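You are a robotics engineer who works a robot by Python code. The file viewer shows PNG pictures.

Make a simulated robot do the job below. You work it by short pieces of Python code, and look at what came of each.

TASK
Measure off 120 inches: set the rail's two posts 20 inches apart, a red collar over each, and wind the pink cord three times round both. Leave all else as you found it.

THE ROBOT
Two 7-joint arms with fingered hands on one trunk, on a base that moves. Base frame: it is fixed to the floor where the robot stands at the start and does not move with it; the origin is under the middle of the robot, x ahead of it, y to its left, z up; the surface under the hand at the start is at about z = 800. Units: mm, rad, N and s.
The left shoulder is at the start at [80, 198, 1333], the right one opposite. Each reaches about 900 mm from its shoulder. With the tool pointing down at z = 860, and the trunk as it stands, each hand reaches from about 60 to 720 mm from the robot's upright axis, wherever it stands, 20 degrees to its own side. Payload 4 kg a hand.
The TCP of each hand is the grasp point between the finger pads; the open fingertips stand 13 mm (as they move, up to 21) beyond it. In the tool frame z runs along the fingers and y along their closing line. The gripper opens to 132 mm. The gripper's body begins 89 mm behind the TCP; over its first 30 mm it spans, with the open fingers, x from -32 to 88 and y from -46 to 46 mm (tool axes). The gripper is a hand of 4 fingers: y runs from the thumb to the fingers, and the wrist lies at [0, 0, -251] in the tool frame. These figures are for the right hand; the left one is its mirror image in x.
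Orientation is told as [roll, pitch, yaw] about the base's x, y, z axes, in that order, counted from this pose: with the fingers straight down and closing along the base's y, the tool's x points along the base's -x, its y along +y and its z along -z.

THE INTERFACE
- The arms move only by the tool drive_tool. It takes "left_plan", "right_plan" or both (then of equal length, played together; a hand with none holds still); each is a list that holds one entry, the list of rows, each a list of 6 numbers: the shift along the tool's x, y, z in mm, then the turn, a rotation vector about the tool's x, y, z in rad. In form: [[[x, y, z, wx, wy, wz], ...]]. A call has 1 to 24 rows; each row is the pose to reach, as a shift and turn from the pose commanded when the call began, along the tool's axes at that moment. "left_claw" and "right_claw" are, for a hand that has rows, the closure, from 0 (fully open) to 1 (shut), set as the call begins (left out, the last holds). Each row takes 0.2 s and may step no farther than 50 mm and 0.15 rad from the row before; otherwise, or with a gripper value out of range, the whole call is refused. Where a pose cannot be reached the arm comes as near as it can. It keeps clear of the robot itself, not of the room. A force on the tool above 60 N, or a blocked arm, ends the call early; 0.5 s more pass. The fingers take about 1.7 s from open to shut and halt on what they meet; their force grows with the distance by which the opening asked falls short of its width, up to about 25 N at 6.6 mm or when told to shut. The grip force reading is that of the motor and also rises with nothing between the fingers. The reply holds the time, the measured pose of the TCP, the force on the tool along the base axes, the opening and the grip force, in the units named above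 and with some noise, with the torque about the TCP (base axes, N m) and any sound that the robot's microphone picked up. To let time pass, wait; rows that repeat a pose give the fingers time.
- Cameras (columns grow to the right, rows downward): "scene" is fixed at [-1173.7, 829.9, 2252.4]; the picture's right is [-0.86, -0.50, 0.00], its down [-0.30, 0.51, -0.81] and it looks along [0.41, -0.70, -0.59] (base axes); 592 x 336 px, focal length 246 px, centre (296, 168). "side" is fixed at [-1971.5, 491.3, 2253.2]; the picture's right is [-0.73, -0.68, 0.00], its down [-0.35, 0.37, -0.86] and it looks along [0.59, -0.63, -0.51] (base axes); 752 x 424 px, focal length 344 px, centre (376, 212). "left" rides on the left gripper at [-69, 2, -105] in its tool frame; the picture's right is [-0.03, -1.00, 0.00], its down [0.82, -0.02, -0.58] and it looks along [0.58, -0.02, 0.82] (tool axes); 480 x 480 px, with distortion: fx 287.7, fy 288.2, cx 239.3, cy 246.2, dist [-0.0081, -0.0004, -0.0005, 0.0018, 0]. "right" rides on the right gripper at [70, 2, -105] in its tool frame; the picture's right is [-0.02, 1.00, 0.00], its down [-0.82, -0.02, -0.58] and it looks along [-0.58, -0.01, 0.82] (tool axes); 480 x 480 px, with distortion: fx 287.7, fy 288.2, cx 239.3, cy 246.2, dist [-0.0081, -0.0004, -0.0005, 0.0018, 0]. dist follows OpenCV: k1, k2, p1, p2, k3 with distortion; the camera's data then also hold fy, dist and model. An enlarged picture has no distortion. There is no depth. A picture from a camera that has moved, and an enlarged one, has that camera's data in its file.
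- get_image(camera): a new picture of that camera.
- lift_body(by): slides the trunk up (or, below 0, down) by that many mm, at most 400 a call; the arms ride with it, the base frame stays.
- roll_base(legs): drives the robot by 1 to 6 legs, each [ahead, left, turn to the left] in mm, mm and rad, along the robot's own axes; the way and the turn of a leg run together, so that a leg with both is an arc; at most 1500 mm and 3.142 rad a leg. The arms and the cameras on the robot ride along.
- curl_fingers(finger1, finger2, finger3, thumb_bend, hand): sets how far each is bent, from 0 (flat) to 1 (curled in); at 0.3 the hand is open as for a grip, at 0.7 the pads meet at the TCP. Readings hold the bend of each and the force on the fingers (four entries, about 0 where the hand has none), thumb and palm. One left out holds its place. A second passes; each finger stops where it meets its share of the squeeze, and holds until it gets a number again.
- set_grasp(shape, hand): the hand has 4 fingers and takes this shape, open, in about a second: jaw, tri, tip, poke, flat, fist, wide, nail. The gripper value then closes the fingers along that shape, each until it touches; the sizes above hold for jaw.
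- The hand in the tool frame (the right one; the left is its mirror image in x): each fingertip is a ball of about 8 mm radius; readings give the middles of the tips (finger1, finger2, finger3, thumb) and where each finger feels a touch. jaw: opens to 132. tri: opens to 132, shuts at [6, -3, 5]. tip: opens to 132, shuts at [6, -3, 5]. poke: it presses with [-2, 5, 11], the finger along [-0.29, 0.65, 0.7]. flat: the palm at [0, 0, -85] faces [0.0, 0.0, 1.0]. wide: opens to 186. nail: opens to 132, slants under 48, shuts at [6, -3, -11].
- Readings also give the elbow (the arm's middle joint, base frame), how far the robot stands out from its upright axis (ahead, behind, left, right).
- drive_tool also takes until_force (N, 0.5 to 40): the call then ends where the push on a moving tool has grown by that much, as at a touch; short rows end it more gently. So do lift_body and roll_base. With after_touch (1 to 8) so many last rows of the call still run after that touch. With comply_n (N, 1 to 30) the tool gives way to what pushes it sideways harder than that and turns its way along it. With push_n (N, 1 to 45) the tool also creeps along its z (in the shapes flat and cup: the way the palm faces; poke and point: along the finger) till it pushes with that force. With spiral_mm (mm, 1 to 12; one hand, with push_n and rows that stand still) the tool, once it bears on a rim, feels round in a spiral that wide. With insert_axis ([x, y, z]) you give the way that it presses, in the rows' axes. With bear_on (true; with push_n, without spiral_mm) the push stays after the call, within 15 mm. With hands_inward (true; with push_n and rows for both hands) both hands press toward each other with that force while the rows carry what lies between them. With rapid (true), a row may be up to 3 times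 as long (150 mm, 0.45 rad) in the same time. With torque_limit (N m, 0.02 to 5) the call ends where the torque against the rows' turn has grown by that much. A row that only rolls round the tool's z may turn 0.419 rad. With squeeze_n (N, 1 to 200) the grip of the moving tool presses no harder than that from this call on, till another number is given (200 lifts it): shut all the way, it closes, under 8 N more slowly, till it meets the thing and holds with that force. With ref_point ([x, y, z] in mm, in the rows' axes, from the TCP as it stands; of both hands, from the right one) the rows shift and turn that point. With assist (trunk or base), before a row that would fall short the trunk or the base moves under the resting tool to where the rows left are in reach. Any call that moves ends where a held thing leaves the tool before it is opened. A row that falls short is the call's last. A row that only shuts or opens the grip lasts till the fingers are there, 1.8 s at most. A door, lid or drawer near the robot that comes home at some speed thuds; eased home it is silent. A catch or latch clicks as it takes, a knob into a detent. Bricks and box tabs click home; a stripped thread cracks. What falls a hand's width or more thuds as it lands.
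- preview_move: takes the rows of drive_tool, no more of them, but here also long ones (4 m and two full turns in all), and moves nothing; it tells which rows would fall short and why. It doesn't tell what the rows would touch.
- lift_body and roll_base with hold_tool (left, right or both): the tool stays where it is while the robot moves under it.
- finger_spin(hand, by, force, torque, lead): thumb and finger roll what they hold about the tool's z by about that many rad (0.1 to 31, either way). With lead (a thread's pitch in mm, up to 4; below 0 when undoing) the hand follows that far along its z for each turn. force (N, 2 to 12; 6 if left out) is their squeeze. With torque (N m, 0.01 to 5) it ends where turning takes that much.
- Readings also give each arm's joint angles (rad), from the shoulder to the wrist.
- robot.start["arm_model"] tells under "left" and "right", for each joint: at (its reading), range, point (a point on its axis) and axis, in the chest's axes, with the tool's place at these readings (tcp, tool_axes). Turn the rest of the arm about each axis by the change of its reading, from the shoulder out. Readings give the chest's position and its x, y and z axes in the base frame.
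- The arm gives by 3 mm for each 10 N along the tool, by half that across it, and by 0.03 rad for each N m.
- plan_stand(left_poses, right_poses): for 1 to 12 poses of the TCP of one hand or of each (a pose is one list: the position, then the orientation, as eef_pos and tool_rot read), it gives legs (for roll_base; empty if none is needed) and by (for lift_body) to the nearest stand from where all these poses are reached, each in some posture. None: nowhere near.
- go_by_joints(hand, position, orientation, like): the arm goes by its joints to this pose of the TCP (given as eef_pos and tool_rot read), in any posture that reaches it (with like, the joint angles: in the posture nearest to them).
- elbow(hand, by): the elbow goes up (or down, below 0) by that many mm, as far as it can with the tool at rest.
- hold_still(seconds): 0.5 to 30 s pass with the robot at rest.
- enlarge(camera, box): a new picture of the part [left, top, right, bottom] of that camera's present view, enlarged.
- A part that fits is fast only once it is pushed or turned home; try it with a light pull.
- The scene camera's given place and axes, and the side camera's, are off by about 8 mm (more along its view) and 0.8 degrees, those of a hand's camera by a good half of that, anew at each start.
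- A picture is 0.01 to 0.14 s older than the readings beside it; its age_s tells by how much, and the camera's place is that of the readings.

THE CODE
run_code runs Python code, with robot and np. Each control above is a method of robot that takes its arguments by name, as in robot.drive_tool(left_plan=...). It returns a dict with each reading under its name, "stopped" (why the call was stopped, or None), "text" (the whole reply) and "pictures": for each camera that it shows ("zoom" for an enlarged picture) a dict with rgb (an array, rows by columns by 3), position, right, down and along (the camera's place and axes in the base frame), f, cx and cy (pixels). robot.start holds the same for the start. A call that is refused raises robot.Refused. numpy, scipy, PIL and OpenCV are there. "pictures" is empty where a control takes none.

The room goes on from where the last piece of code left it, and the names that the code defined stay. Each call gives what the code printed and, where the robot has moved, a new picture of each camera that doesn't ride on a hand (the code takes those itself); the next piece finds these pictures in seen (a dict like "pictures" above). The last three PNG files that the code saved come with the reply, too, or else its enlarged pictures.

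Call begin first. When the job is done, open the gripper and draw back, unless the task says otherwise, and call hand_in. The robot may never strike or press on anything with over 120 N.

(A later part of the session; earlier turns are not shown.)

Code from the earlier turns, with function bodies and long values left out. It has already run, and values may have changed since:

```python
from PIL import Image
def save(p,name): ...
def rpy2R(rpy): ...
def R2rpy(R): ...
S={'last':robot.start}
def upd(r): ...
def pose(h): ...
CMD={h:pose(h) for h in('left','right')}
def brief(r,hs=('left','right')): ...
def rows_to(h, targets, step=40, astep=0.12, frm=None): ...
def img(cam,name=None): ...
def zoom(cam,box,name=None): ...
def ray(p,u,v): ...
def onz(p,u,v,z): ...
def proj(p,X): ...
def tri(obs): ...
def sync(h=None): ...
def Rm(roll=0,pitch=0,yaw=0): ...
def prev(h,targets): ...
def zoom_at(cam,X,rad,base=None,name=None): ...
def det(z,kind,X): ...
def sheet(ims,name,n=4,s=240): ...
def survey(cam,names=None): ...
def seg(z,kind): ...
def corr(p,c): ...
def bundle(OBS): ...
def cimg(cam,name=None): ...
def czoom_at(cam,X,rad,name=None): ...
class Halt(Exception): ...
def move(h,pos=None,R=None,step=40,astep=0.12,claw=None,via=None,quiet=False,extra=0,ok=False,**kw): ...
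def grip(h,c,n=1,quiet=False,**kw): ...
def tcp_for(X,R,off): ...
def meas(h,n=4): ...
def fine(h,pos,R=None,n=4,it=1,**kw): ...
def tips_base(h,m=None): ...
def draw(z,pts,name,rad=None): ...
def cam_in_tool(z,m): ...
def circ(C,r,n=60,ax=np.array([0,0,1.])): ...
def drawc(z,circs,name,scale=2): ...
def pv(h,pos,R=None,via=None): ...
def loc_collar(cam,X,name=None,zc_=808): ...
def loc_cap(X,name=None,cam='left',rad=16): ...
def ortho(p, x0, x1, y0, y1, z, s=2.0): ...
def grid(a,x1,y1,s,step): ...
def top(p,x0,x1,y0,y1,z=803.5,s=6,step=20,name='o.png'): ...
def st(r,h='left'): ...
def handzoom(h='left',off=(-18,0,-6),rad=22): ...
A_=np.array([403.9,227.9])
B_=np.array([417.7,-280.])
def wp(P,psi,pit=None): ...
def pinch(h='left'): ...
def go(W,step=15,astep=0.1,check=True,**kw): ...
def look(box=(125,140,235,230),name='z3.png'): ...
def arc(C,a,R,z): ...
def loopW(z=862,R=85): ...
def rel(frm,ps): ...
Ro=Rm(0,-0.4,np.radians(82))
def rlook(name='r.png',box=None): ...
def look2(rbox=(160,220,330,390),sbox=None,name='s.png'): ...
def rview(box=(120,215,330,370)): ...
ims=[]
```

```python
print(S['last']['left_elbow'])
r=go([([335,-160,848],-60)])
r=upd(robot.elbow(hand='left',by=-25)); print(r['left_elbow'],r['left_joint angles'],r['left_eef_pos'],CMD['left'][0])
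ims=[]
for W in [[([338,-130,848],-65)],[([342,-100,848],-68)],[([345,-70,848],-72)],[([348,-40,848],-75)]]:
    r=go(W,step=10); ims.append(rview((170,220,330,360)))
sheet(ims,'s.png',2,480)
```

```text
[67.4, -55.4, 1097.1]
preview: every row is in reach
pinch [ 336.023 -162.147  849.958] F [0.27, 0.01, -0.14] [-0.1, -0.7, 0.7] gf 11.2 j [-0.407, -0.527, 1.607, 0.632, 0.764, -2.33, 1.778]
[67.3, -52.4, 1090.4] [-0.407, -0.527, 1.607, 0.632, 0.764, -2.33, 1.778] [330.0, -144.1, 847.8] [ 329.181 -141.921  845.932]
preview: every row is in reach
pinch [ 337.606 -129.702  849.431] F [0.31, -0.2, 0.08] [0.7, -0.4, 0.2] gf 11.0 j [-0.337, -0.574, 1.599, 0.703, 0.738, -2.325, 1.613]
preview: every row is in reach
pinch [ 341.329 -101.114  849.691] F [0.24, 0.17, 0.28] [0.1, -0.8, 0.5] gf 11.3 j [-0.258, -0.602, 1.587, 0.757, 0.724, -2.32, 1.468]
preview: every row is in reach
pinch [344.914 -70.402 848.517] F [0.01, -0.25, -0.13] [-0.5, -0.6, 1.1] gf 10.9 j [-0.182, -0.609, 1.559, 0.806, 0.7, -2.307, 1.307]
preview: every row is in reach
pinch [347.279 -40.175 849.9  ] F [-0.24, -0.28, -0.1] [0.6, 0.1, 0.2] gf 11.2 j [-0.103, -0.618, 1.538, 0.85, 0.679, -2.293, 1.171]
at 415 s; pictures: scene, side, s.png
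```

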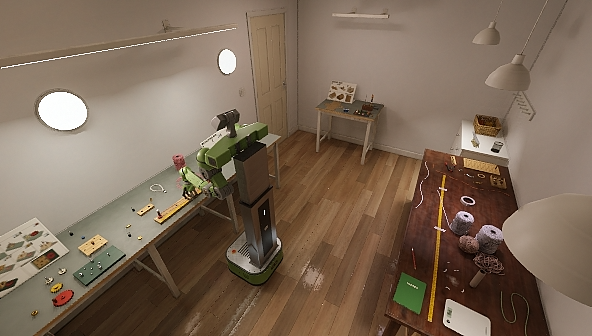

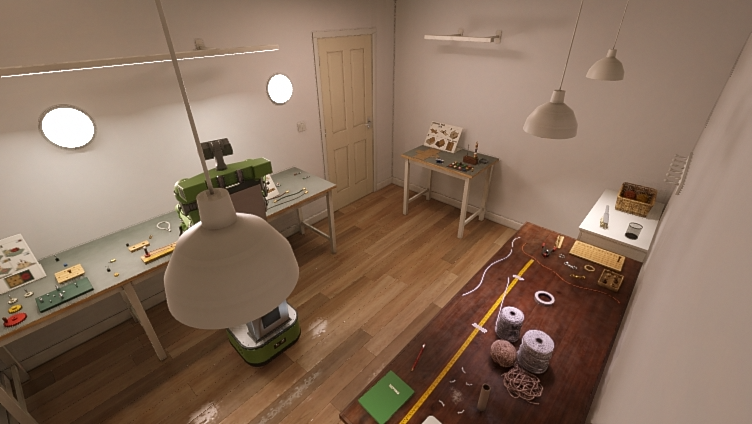

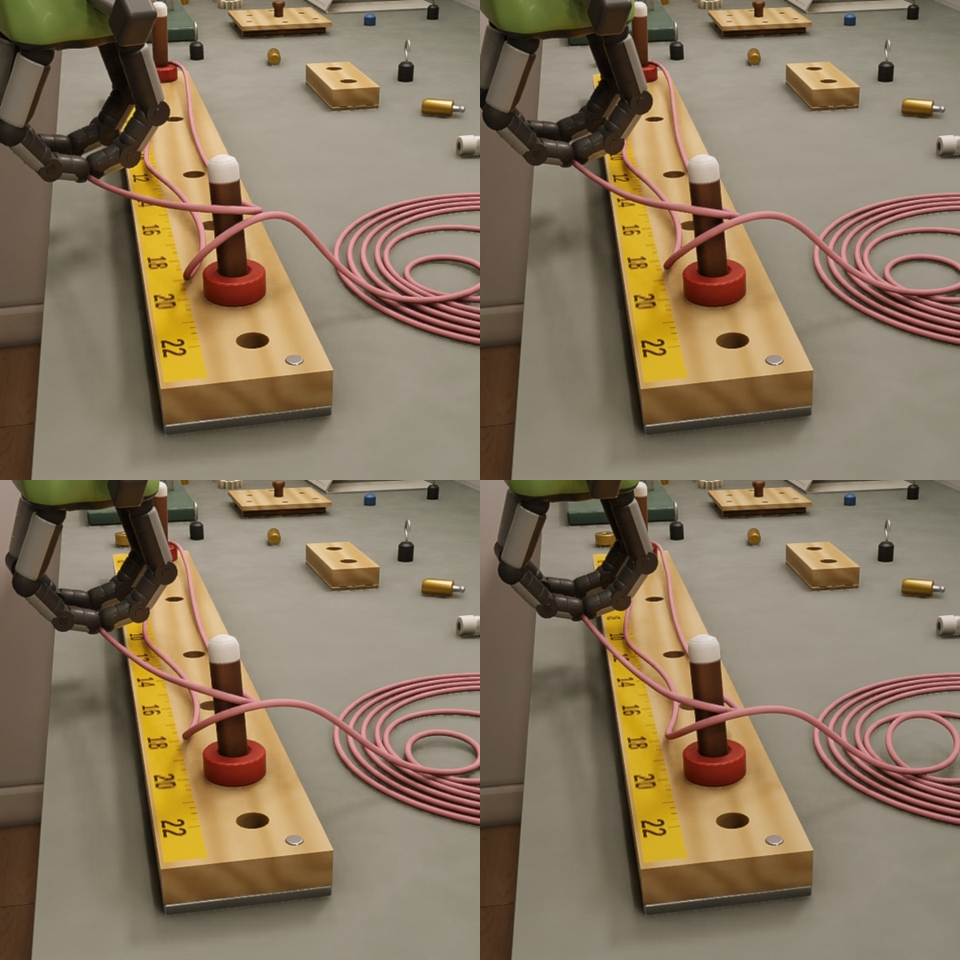

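```python
ims=[]
for W in [[([362,10,856],-80)],[([372,60,860],-82)],[([366,115,860],-85)],[([336,170,860],-85)]]:
    r=go(W,step=12); ims.append(rview((150,220,330,375)))
sheet(ims,'s.png',2,480)
z=zoom('scene',(130,150,230,230),'z3.png')
```

```text
preview: every row is in reach
pinch [361.479  11.132 857.269] F [-0.19, 0.16, 0.23] [-0.9, 0.5, -0.1] gf 11.0 j [0.04, -0.546, 1.496, 0.852, 0.679, -2.293, 0.935]
preview: every row is in reach
pinch [370.33   59.153 862.038] F [-0.19, -0.24, -0.19] [0.0, -0.3, -0.5] gf 11.3 j [0.162, -0.463, 1.449, 0.834, 0.665, -2.279, 0.768]
preview: every row is in reach
pinch [365.189 114.954 860.816] F [0.27, 0.2, -0.4] [0.1, -0.1, 0.7] gf 10.7 j [0.302, -0.424, 1.4, 0.855, 0.651, -2.248, 0.559]
preview: every row is in reach
pinch [334.789 168.554 860.516] F [-0.17, 0.12, 0.04] [0.1, -0.7, 0.0] gf 11.3 j [0.461, -0.45, 1.388, 0.906, 0.648, -2.229, 0.389]
at 423 s; pictures: scene, side, s.png, z3.png
```

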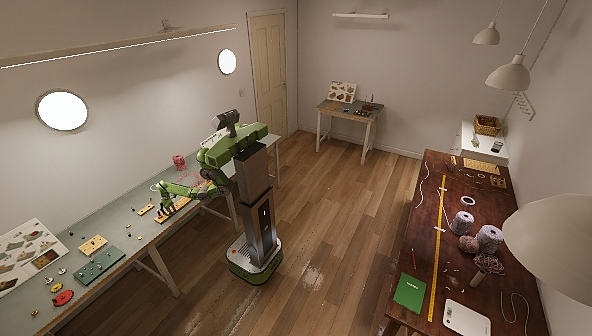

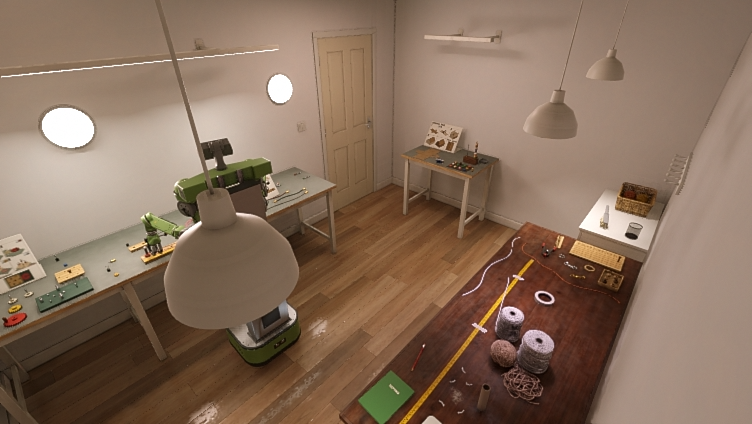

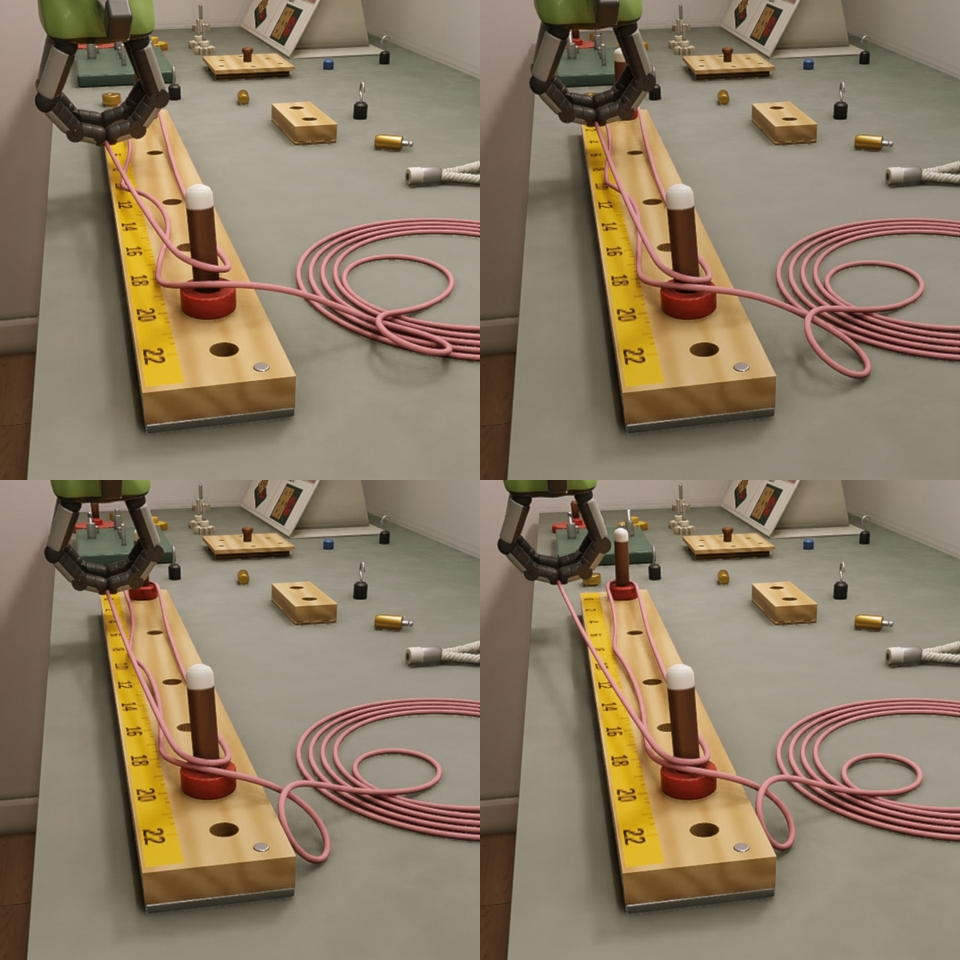

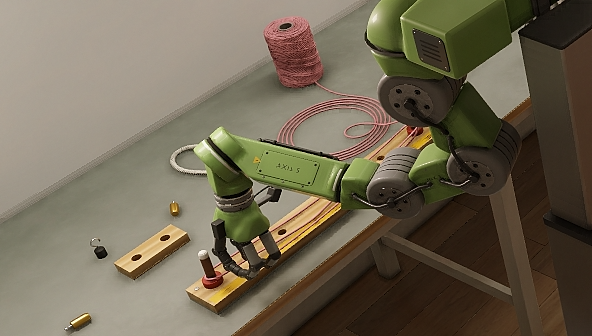

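```python
ims=[]
for W in [[(arc(A_,180,82,860),-85)],[(arc(A_,150,85,860),-85),(arc(A_,120,85,860),-85)],[(arc(A_,90,85,860),-90),(arc(A_,55,85,860),-110)],[(arc(A_,25,85,860),-140),(arc(A_,0,85,860),-165)]]:
    r=go(W,step=12); ims.append(rview((150,220,330,385)))
sheet(ims,'s.png',2,480)
z=zoom('scene',(130,150,230,230),'z3.png')
```

```text
preview: every row is in reach
pinch [320.571 226.552 861.079] F [0.09, -0.28, -0.21] [-0.4, 0.3, -0.6] gf 11.7 j [0.604, -0.358, 1.333, 0.871, 0.639, -2.201, 0.232]
preview: every row is in reach
pinch [361.471 300.452 860.979] F [0.01, -0.12, 0.1] [-0.7, -1.2, -1.0] gf 11.3 j [0.682, 0.042, 1.105, 0.644, 0.585, -2.094, 0.099]
preview: every row is in reach
pinch [452.477 295.624 859.826] F [0.05, 0.11, 0.28] [-0.1, -0.9, -0.5] gf 11.0 j [0.581, 0.401, 0.803, 0.51, 0.531, -1.923, -0.312]
preview: every row is in reach
pinch [488.927 227.446 860.925] F [-0.27, -0.38, -0.2] [0.6, -0.3, 0.2] gf 11.3 j [0.469, 0.353, 0.787, 0.621, 0.668, -1.953, -1.136]
at 434 s; pictures: scene, side, s.png, z3.png
```

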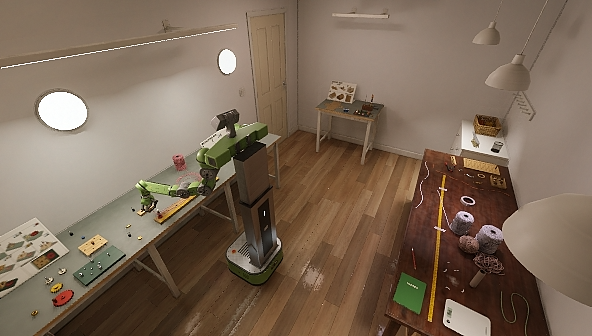

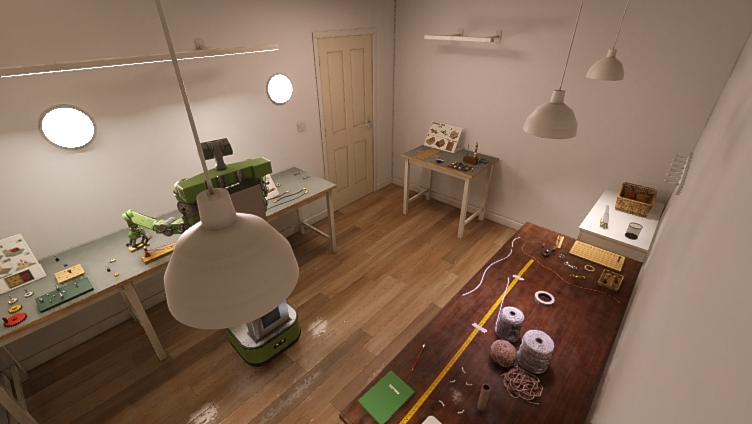

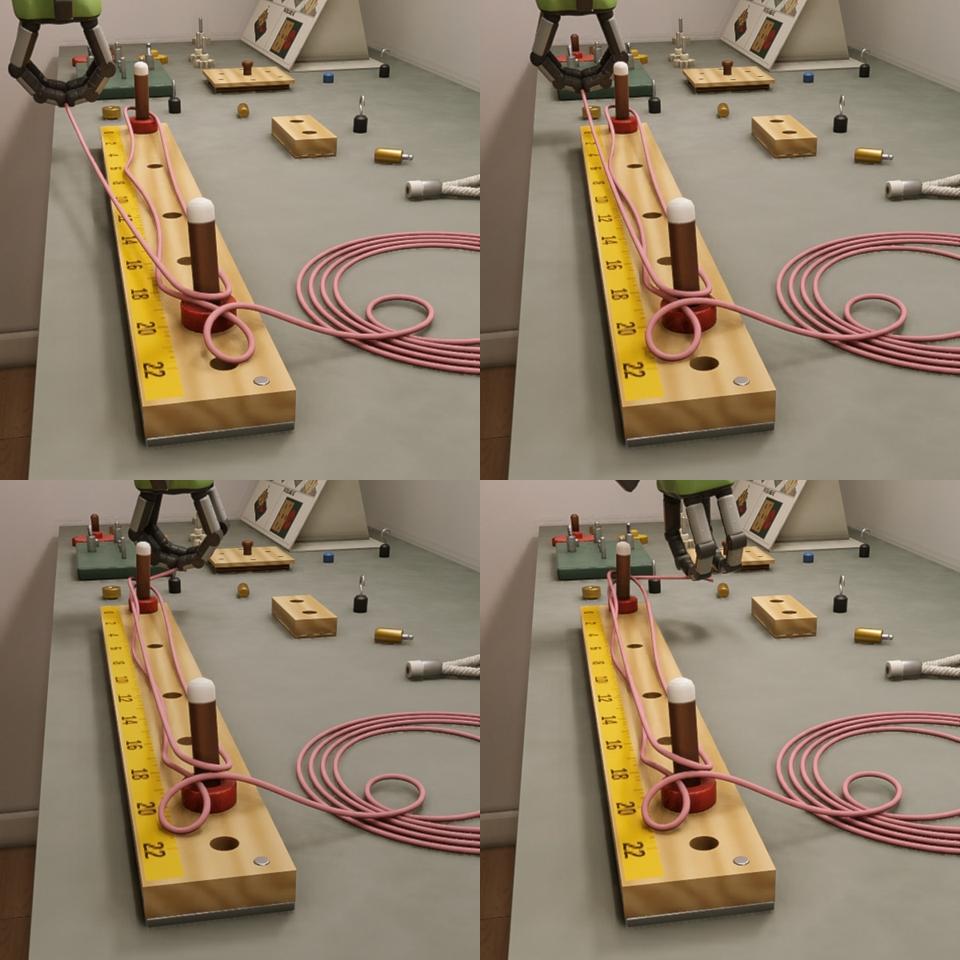

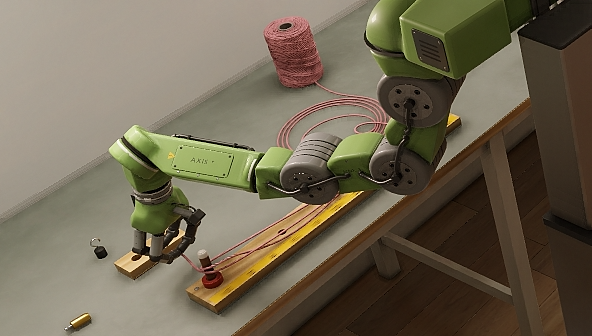

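```python
OBSP=(CMD['right'][0].copy(),CMD['right'][1].copy())
r=upd(robot.set_grasp(shape='nail',hand='right')); r=grip('right',1.0,n=8,squeeze_n=8)
Rg=Rm(0,0,np.pi/2); PNr=np.array([18,0,-3.0])
capB=np.array([417.0,-279.0,898.])
assert pv('right',tcp_for(capB+[0,0,2],Rg,PNr),Rg,via=[(tcp_for(capB+[0,-120,50],Rg,PNr),Rg),(tcp_for(capB+[0,0,35],Rg,PNr),Rg)])
r=move('right',tcp_for(capB+[0,0,30],Rg,PNr),Rg,via=[(tcp_for(capB+[0,-120,50],Rg,PNr),Rg)],step=25,extra=1)
p=rlook('r1.png')
r=move('right',tcp_for(capB+[0,0,8],Rg,PNr),Rg,step=6,extra=1)
r=move('right',tcp_for(capB+[0,0,-4],Rg,PNr),Rg,step=0.8,until_force=1.5,ok=True); print(r['right_finger forces'])
r=move('right',CMD['right'][0]+[0,0,1.5],extra=1); print(r['right_finger forces'],r['right_joint angles'])
p=rlook('r2.png')
```

```text
1.0 w 0.0 gf 7.8 tips [[17.9, 4.0, -10.9], [-18.6, 6.3, -10.1], [-18.6, -5.4, -10.5], [17.8, -7.0, -11.4]] ff [0.0, 0.1, 0.0, 0.0, 0.0, 0.1] F [1.1, 0.5, 0.2] None
preview: every row is in reach
t 445.7 stopped None
  right pos [414.1, -262.7, 923.7] rot [-0.001, 0.002, 1.576] F [0.8, 0.0, -0.1] T [-0.01, -0.02, -0.01] w 0.0 gf 7.8
t 446.8 stopped None
  right pos [414.6, -261.0, 903.8] rot [-0.001, 0.002, 1.576] F [-0.1, 0.4, 0.7] T [0.0, 0.0, 0.0] w 0.0 gf 8.1
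STOP stopped in row 8 (right hand): the force on the tool changed by as much as was asked; the commanded pose now lies on the row's line, as far along as the tool got
t 448.9 stopped stopped in row 8 (right hand): the force on the tool changed by as much as was asked; the commanded pose now lies on the row's line, as far along as the tool got
  right pos [413.5, -263.2, 897.7] rot [-0.001, 0.002, 1.576] F [-0.2, 0.6, 1.5] T [-0.03, 0.02, -0.01] w 0.0 gf 8.6
[0.0, 0.0, 0.0, 0.0, 0.1, 0.0]
t 449.6 stopped None
  right pos [414.7, -261.6, 898.1] rot [-0.001, 0.002, 1.576] F [-0.3, -0.9, 0.3] T [0.01, -0.02, -0.01] w 0.0 gf 7.8
[0.0, 0.0, 0.0, 0.0, 0.1, 0.0] [-0.353, -0.14, 1.34, 0.698, 0.932, -2.431, -1.864]
at 450 s; pictures: scene, side, r1.png, r2.png
```

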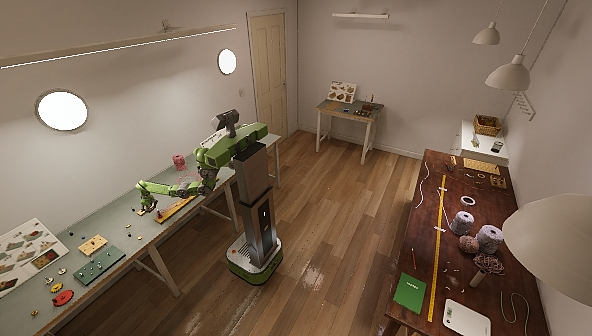

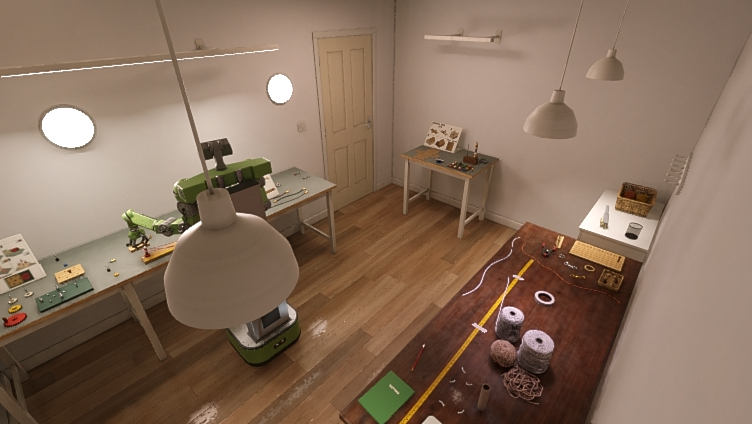

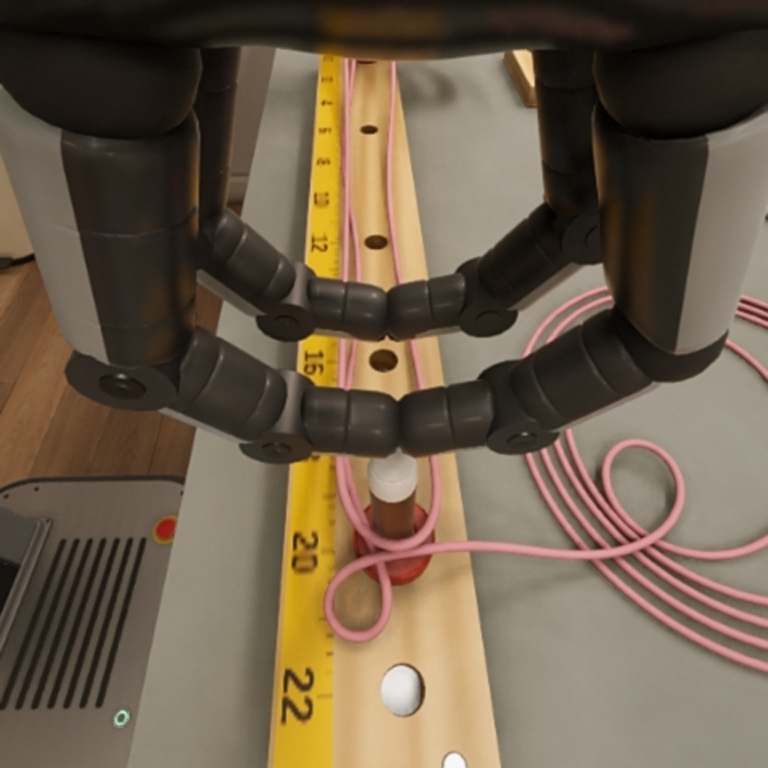

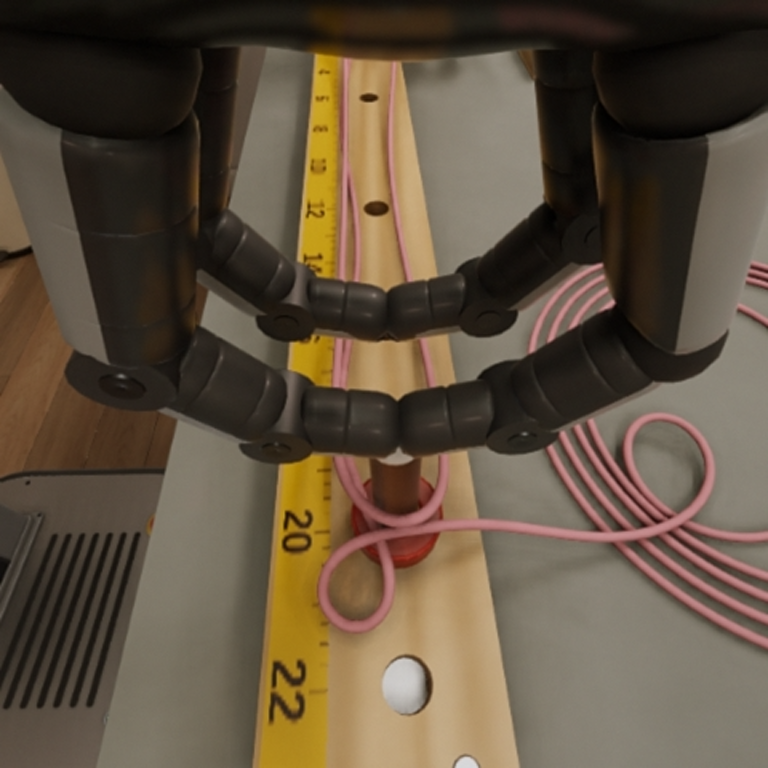

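```python
def gview(box=(20,60,330,370)): return zoom('right',box)['rgb'][::-1,::-1].copy()
ims=[]
for W in [[([483,170,858],-195)],[([475,120,856],-215)],[([468,70,856],-230)],[([462,20,858],-240)]]:
    r=go(W,step=10); ims.append(gview()); print('   R',r['right_mean force'])
sheet(ims,'s.png',2,480)
z=zoom('scene',(130,150,230,230),'z3.png')
```

```text
preview: every row is in reach
pinch [483.661 170.978 857.621] F [-0.06, 0.19, 0.12] [-0.8, 0.5, -0.7] gf 11.2 j [0.391, 0.209, 0.871, 0.73, 0.792, -2.066, -1.504]
   R [0.03, 0.09, 0.1]
preview: every row is in reach
pinch [475.938 119.766 856.873] F [-0.19, -0.08, -0.05] [0.5, -0.4, 0.0] gf 10.6 j [0.314, 0.108, 0.923, 0.803, 0.871, -2.152, -1.719]
   R [0.18, -0.15, -0.14]
preview: every row is in reach
pinch [468.699  70.676 856.88 ] F [0.12, 0.04, 0.04] [-0.4, 0.3, -0.6] gf 11.2 j [0.227, 0.028, 0.97, 0.857, 0.932, -2.217, -1.847]
   R [0.37, -0.03, -0.11]
preview: every row is in reach
pinch [463.082  19.339 858.84 ] F [-0.26, -0.09, 0.66] [0.4, 0.6, 0.5] gf 11.0 j [0.127, -0.026, 1.012, 0.885, 0.963, -2.264, -1.885]
   R [-0.34, 0.21, -0.13]
at 457 s; pictures: scene, side, s.png, z3.png
```

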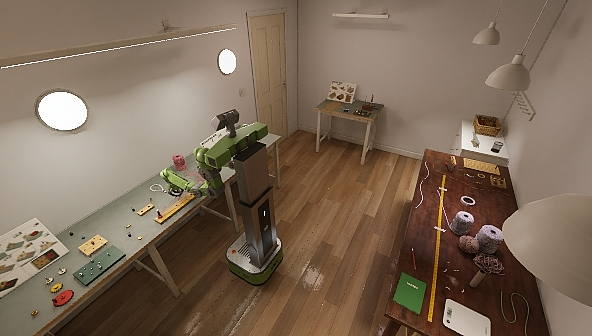

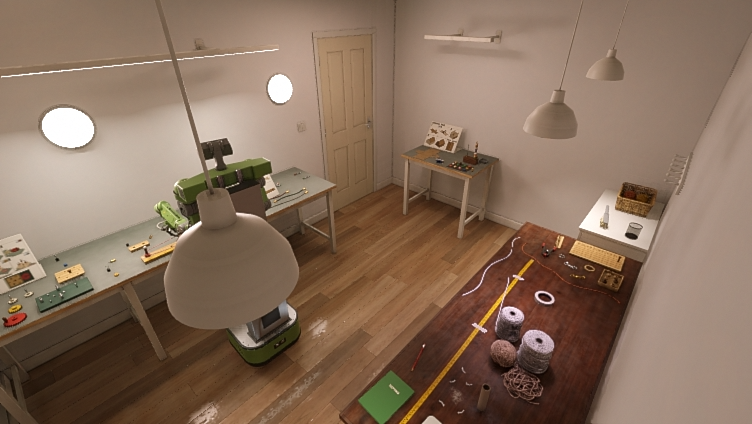

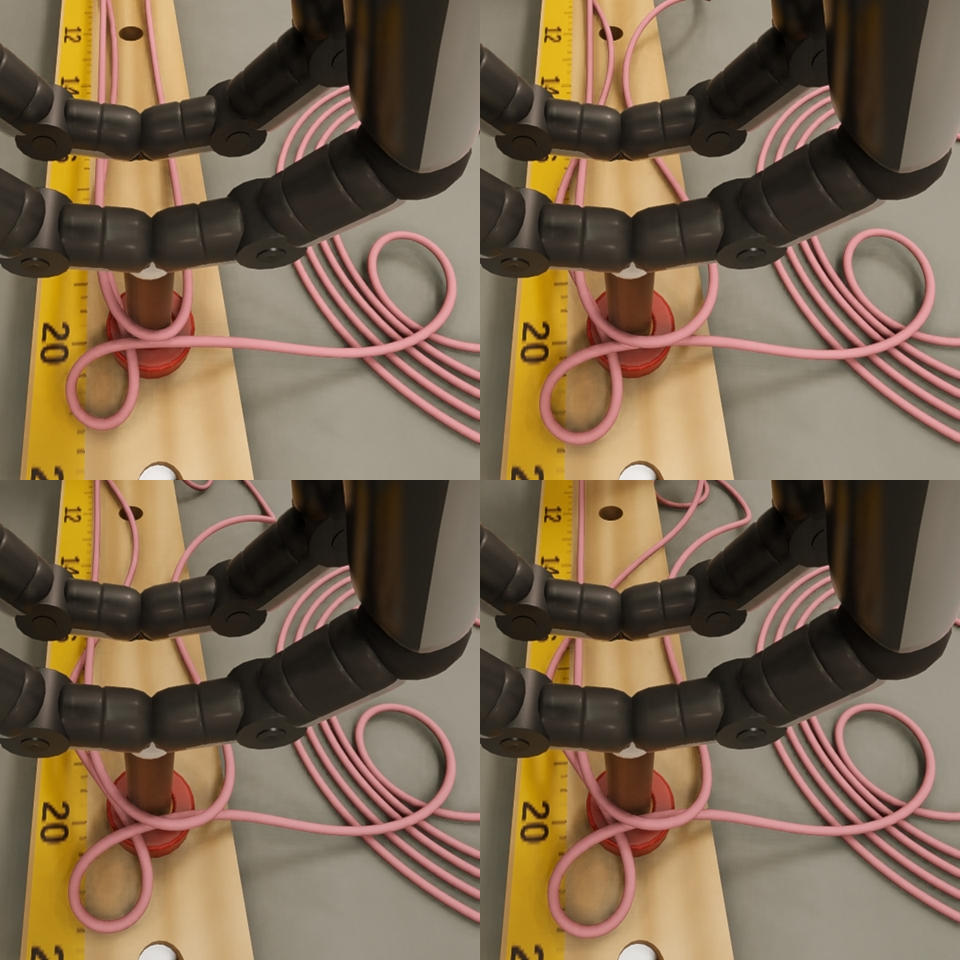

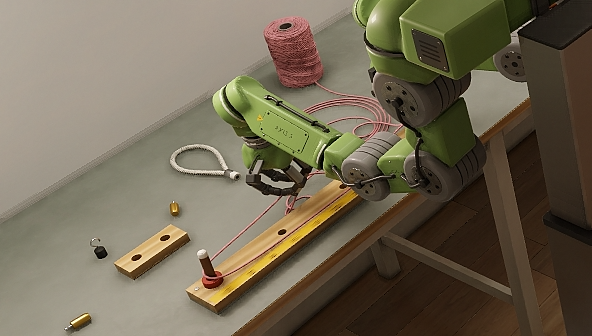

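```python
z=zoom('scene',(150,190,195,228),'z3.png')
r=move('right',CMD['right'][0]+[0,0,45],step=15)
r=move('right',[400,-330,985],Rm(0,-0.15,np.radians(80)),claw=0.0,extra=3)
p=rlook('r1.png',(130,130,350,400))
p=cimg('left','l.png')
```

```text
t 459.1 stopped None
  right pos [414.0, -262.2, 945.1] rot [-0.001, 0.002, 1.576] F [-0.1, -0.4, -0.6] T [-0.01, -0.02, 0.01] w 0.0 gf 7.5
t 460.4 stopped None
  right pos [399.3, -328.1, 985.4] rot [-0.005, -0.148, 1.394] F [0.2, 0.1, -0.2] T [-0.02, 0.01, 0.04] w 131.9 gf 0.0
at 460 s; pictures: scene, side, z3.png, r1.png, l.png
```

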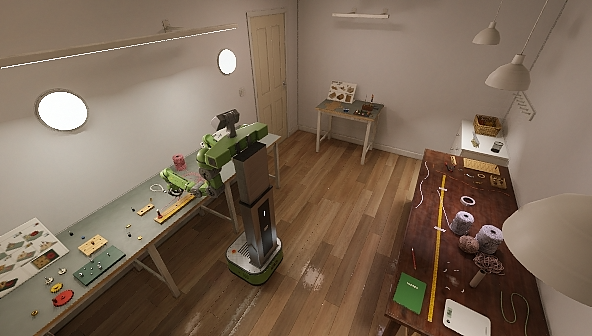

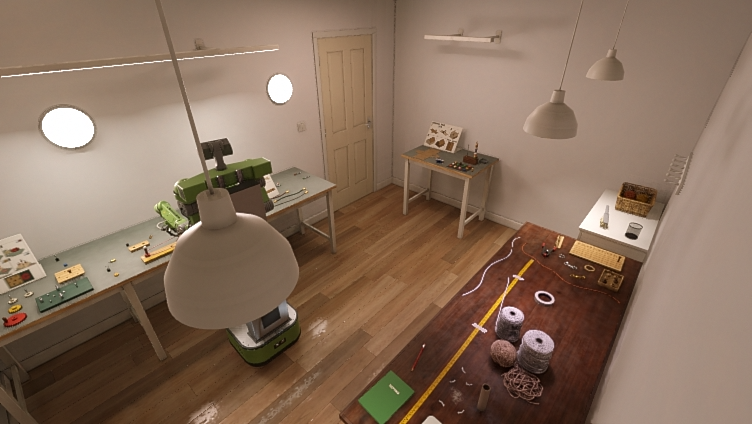

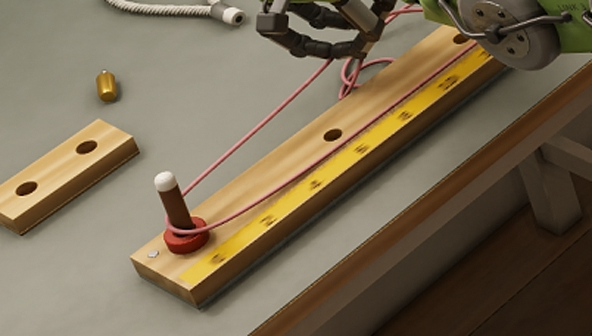

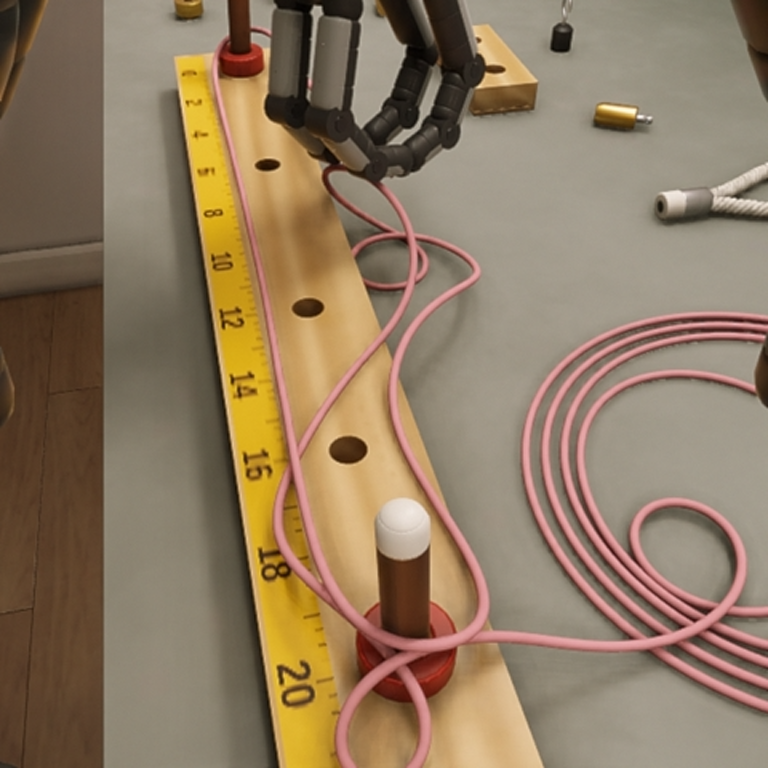

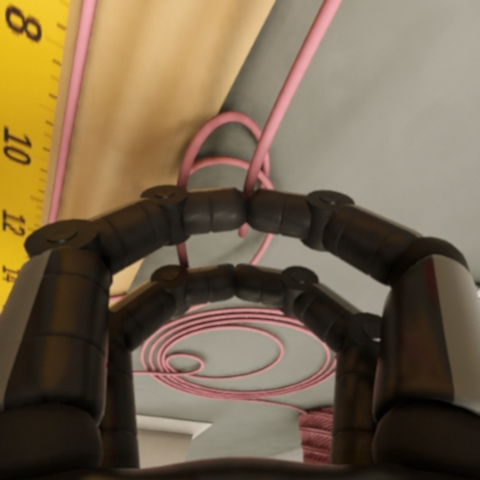

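```python
r=move('right',[390,-590,965],Ro,step=30)
r=upd(robot.lift_body(by=118)); sync(); print(r['chest position'],pinch())
r=move('right',[390,-600,1020],Rm(0,-0.45,np.radians(82)),step=30)
W=[([465,70,990],-180,0.2),([450,140,1080],-180,0.6),([445,100,1250],-180,1.2),([445,-100,1450],-180,1.57),([445,-250,1620],-180,1.57),([445,-250,1800],-180,1.7),([420,0,1950],-180,1.9),([380,330,1900],-150,1.9)]
T=[wp(*w) for w in W]
r=robot.preview_move(left_plan=[rel(CMD['left'],T)]); print(r['text'])
p=rlook('r1.png',(130,130,350,400))
```

```text
t 462.6 stopped None
  right pos [389.9, -589.9, 964.4] rot [0.004, -0.404, 1.423] F [0.5, -0.2, -0.6] T [-0.02, -0.03, 0.02] w 131.9 gf 0.1
[-85.7, -221.8, 1397.1] [462.391  17.943 975.432]
t 466.3 stopped None
  right pos [389.3, -597.3, 1021.2] rot [-0.004, -0.454, 1.436] F [0.4, 0.9, 0.2] T [-0.03, 0.0, -0.01] w 131.9 gf 0.0
every row is in reach
left fingertips at the last pose, as now bent (base frame): [[379.0, 326.0, 1899.0], [371.0, 318.0, 1933.0], [366.0, 327.0, 1933.0], [372.0, 337.0, 1899.0]]
at 466 s; pictures: scene, side, r1.png
```

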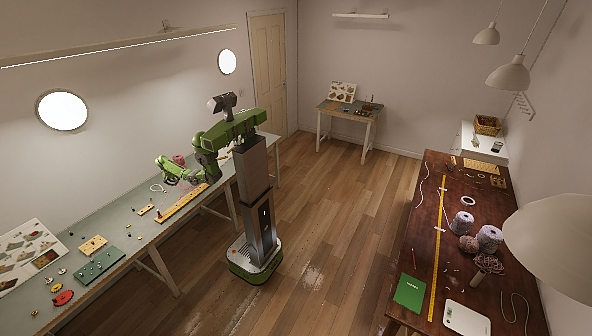

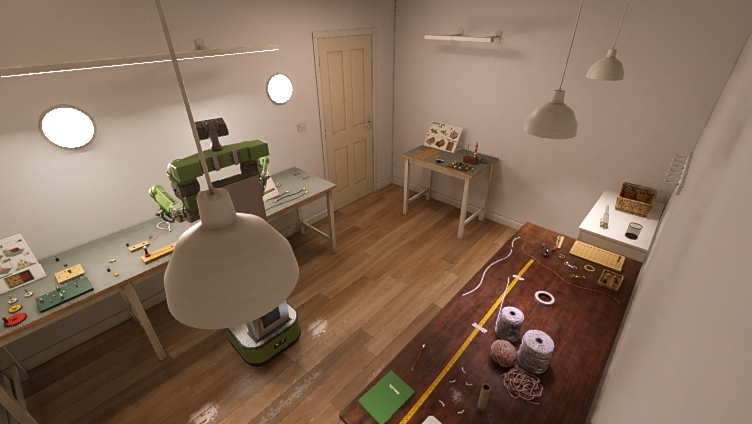

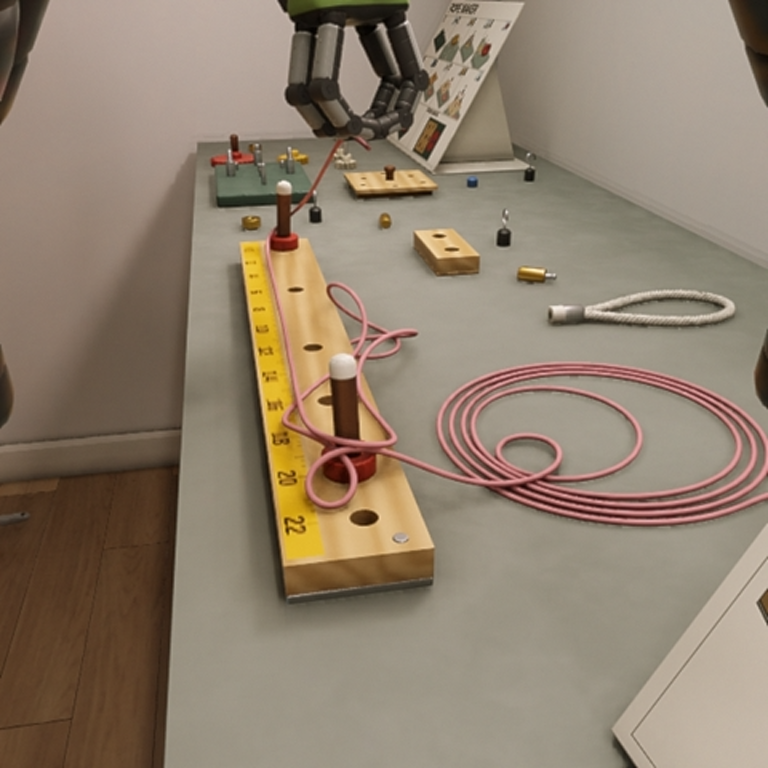

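```python
def rv2(box=(110,160,350,400)): return zoom('right',box)['rgb'][::-1,::-1].copy()
ims=[]
for Wk in [W[:2],W[2:3],W[3:4],W[4:5]]:
    r=go(Wk,step=25,astep=0.1); ims.append(rv2())
sheet(ims,'s.png',2,480)
p=cimg('left','l.png')
```

```text
preview: every row is in reach
pinch [ 450.323  142.271 1079.905] F [0.16, 0.21, 0.06] [-0.8, -0.1, -0.6] gf 10.7 j [0.454, -0.37, 1.258, 1.244, 0.874, -1.927, -1.33]
preview: every row is in reach
pinch [ 444.218  102.051 1251.048] F [0.26, -0.36, 0.2] [0.2, 0.7, -0.2] gf 11.4 j [0.492, -0.607, 1.271, 1.787, 0.939, -1.576, -1.424]
preview: every row is in reach
pinch [ 444.237  -97.271 1449.796] F [0.5, -0.1, 0.49] [-1.4, 0.1, 0.5] gf 11.7 j [-0.358, -0.398, 1.447, 1.813, 0.091, -1.555, -1.014]
preview: every row is in reach
pinch [ 444.319 -246.674 1621.301] F [0.27, -0.01, 0.07] [0.4, -0.1, 0.6] gf 11.0 j [-0.838, 0.541, 1.391, 1.089, -0.278, -1.798, -0.92]
at 480 s; pictures: scene, side, s.png, l.png
```

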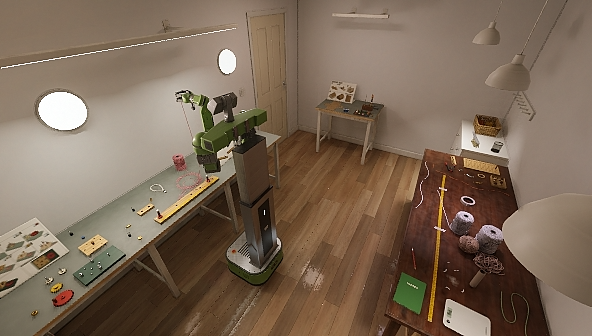

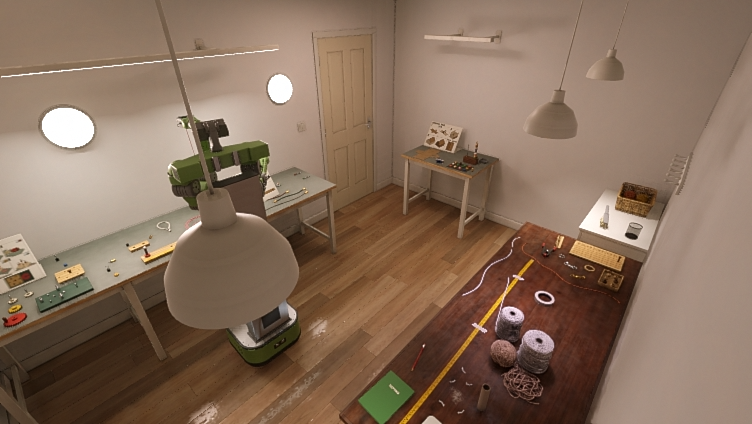

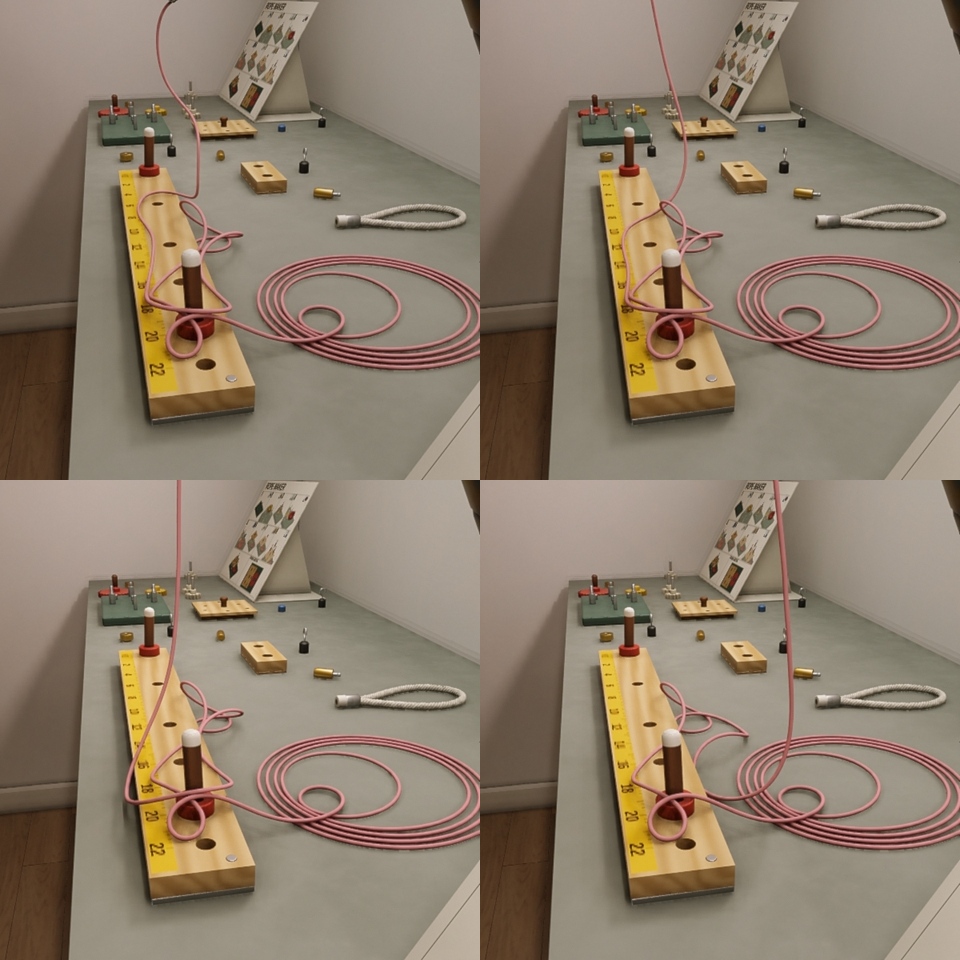

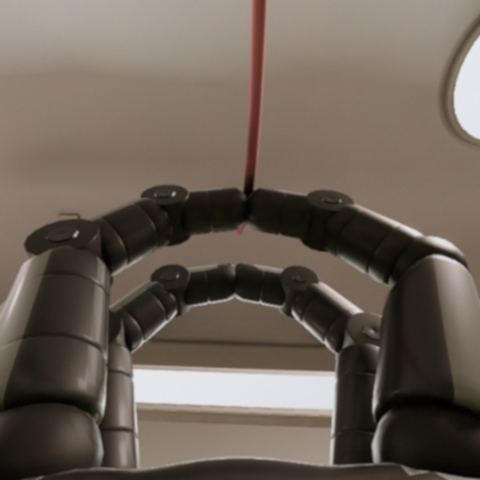

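```python
ims=[handzoom()]
for Wk in [[([450,-150,1780],-180,1.7)],[([450,0,1950],-180,1.9)],[([440,200,1960],-170,1.9)]]:
    r=go(Wk,step=25,astep=0.1); ims.append(rv2())
sheet(ims,'s.png',2,480)
Image.fromarray(handzoom()).save('h.png')
```

```text
preview: every row is in reach
pinch [ 448.627 -146.877 1779.701] F [-0.04, 0.2, -0.04] [0.8, -0.3, -0.4] gf 11.5 j [-0.545, 1.049, 1.391, 0.77, 0.024, -1.803, -1.04]
preview: every row is in reach
pinch [ 449.088    2.155 1951.462] F [-0.11, -0.01, 0.2] [0.4, -0.9, -0.2] gf 11.8 j [0.112, 1.698, 1.072, 0.417, 0.559, -1.531, -1.121]
preview: every row is in reach
pinch [ 439.42   203.576 1959.662] F [0.09, 0.05, -0.02] [0.2, -0.5, -0.3] gf 11.3 j [0.716, 1.813, 0.86, 0.354, 0.942, -1.346, -1.257]
at 494 s; pictures: scene, side, s.png, h.png
```

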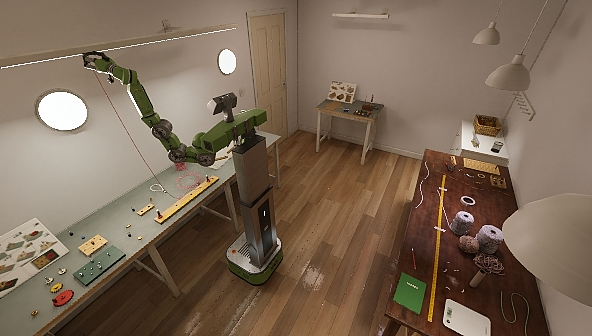

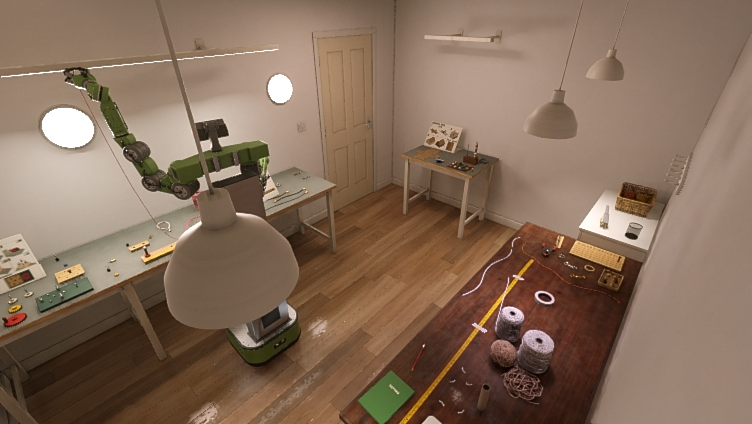

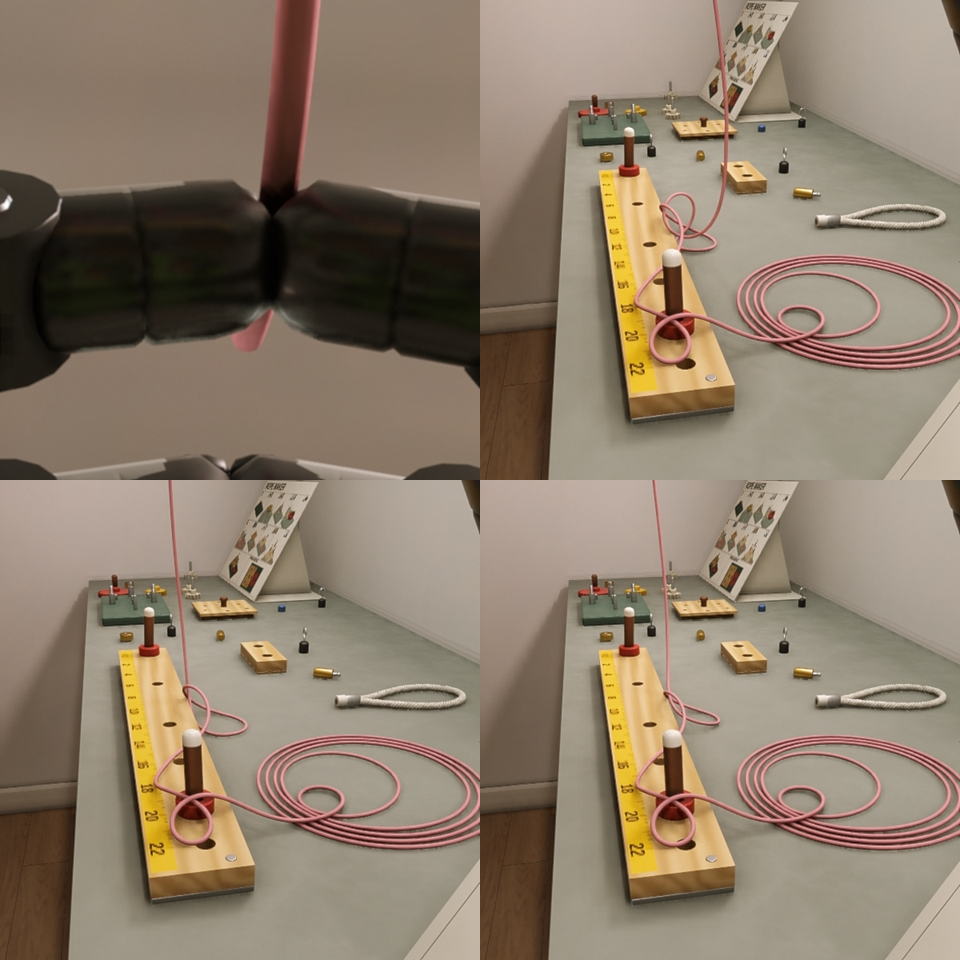

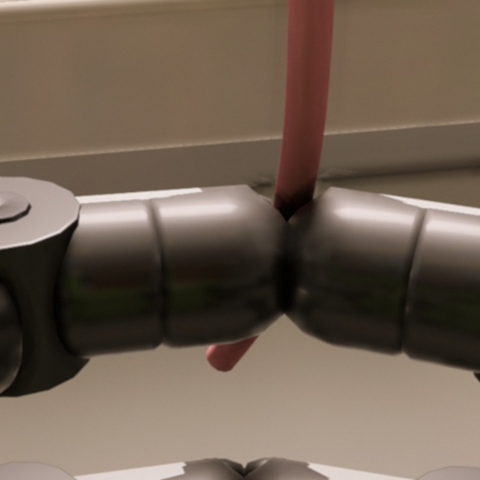

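```python
ims=[]
for i in range(4):
    r=upd(robot.hold_still(seconds=2.5)); ims.append(handzoom(rad=20))
ims2=[zoom('scene',(160,180,205,215))['rgb'][:,128:464],rv2((190,250,290,350))]
sheet(ims+ims2,'s.png',3,380)
```

```text
at 505 s; pictures: scene, side, s.png
```

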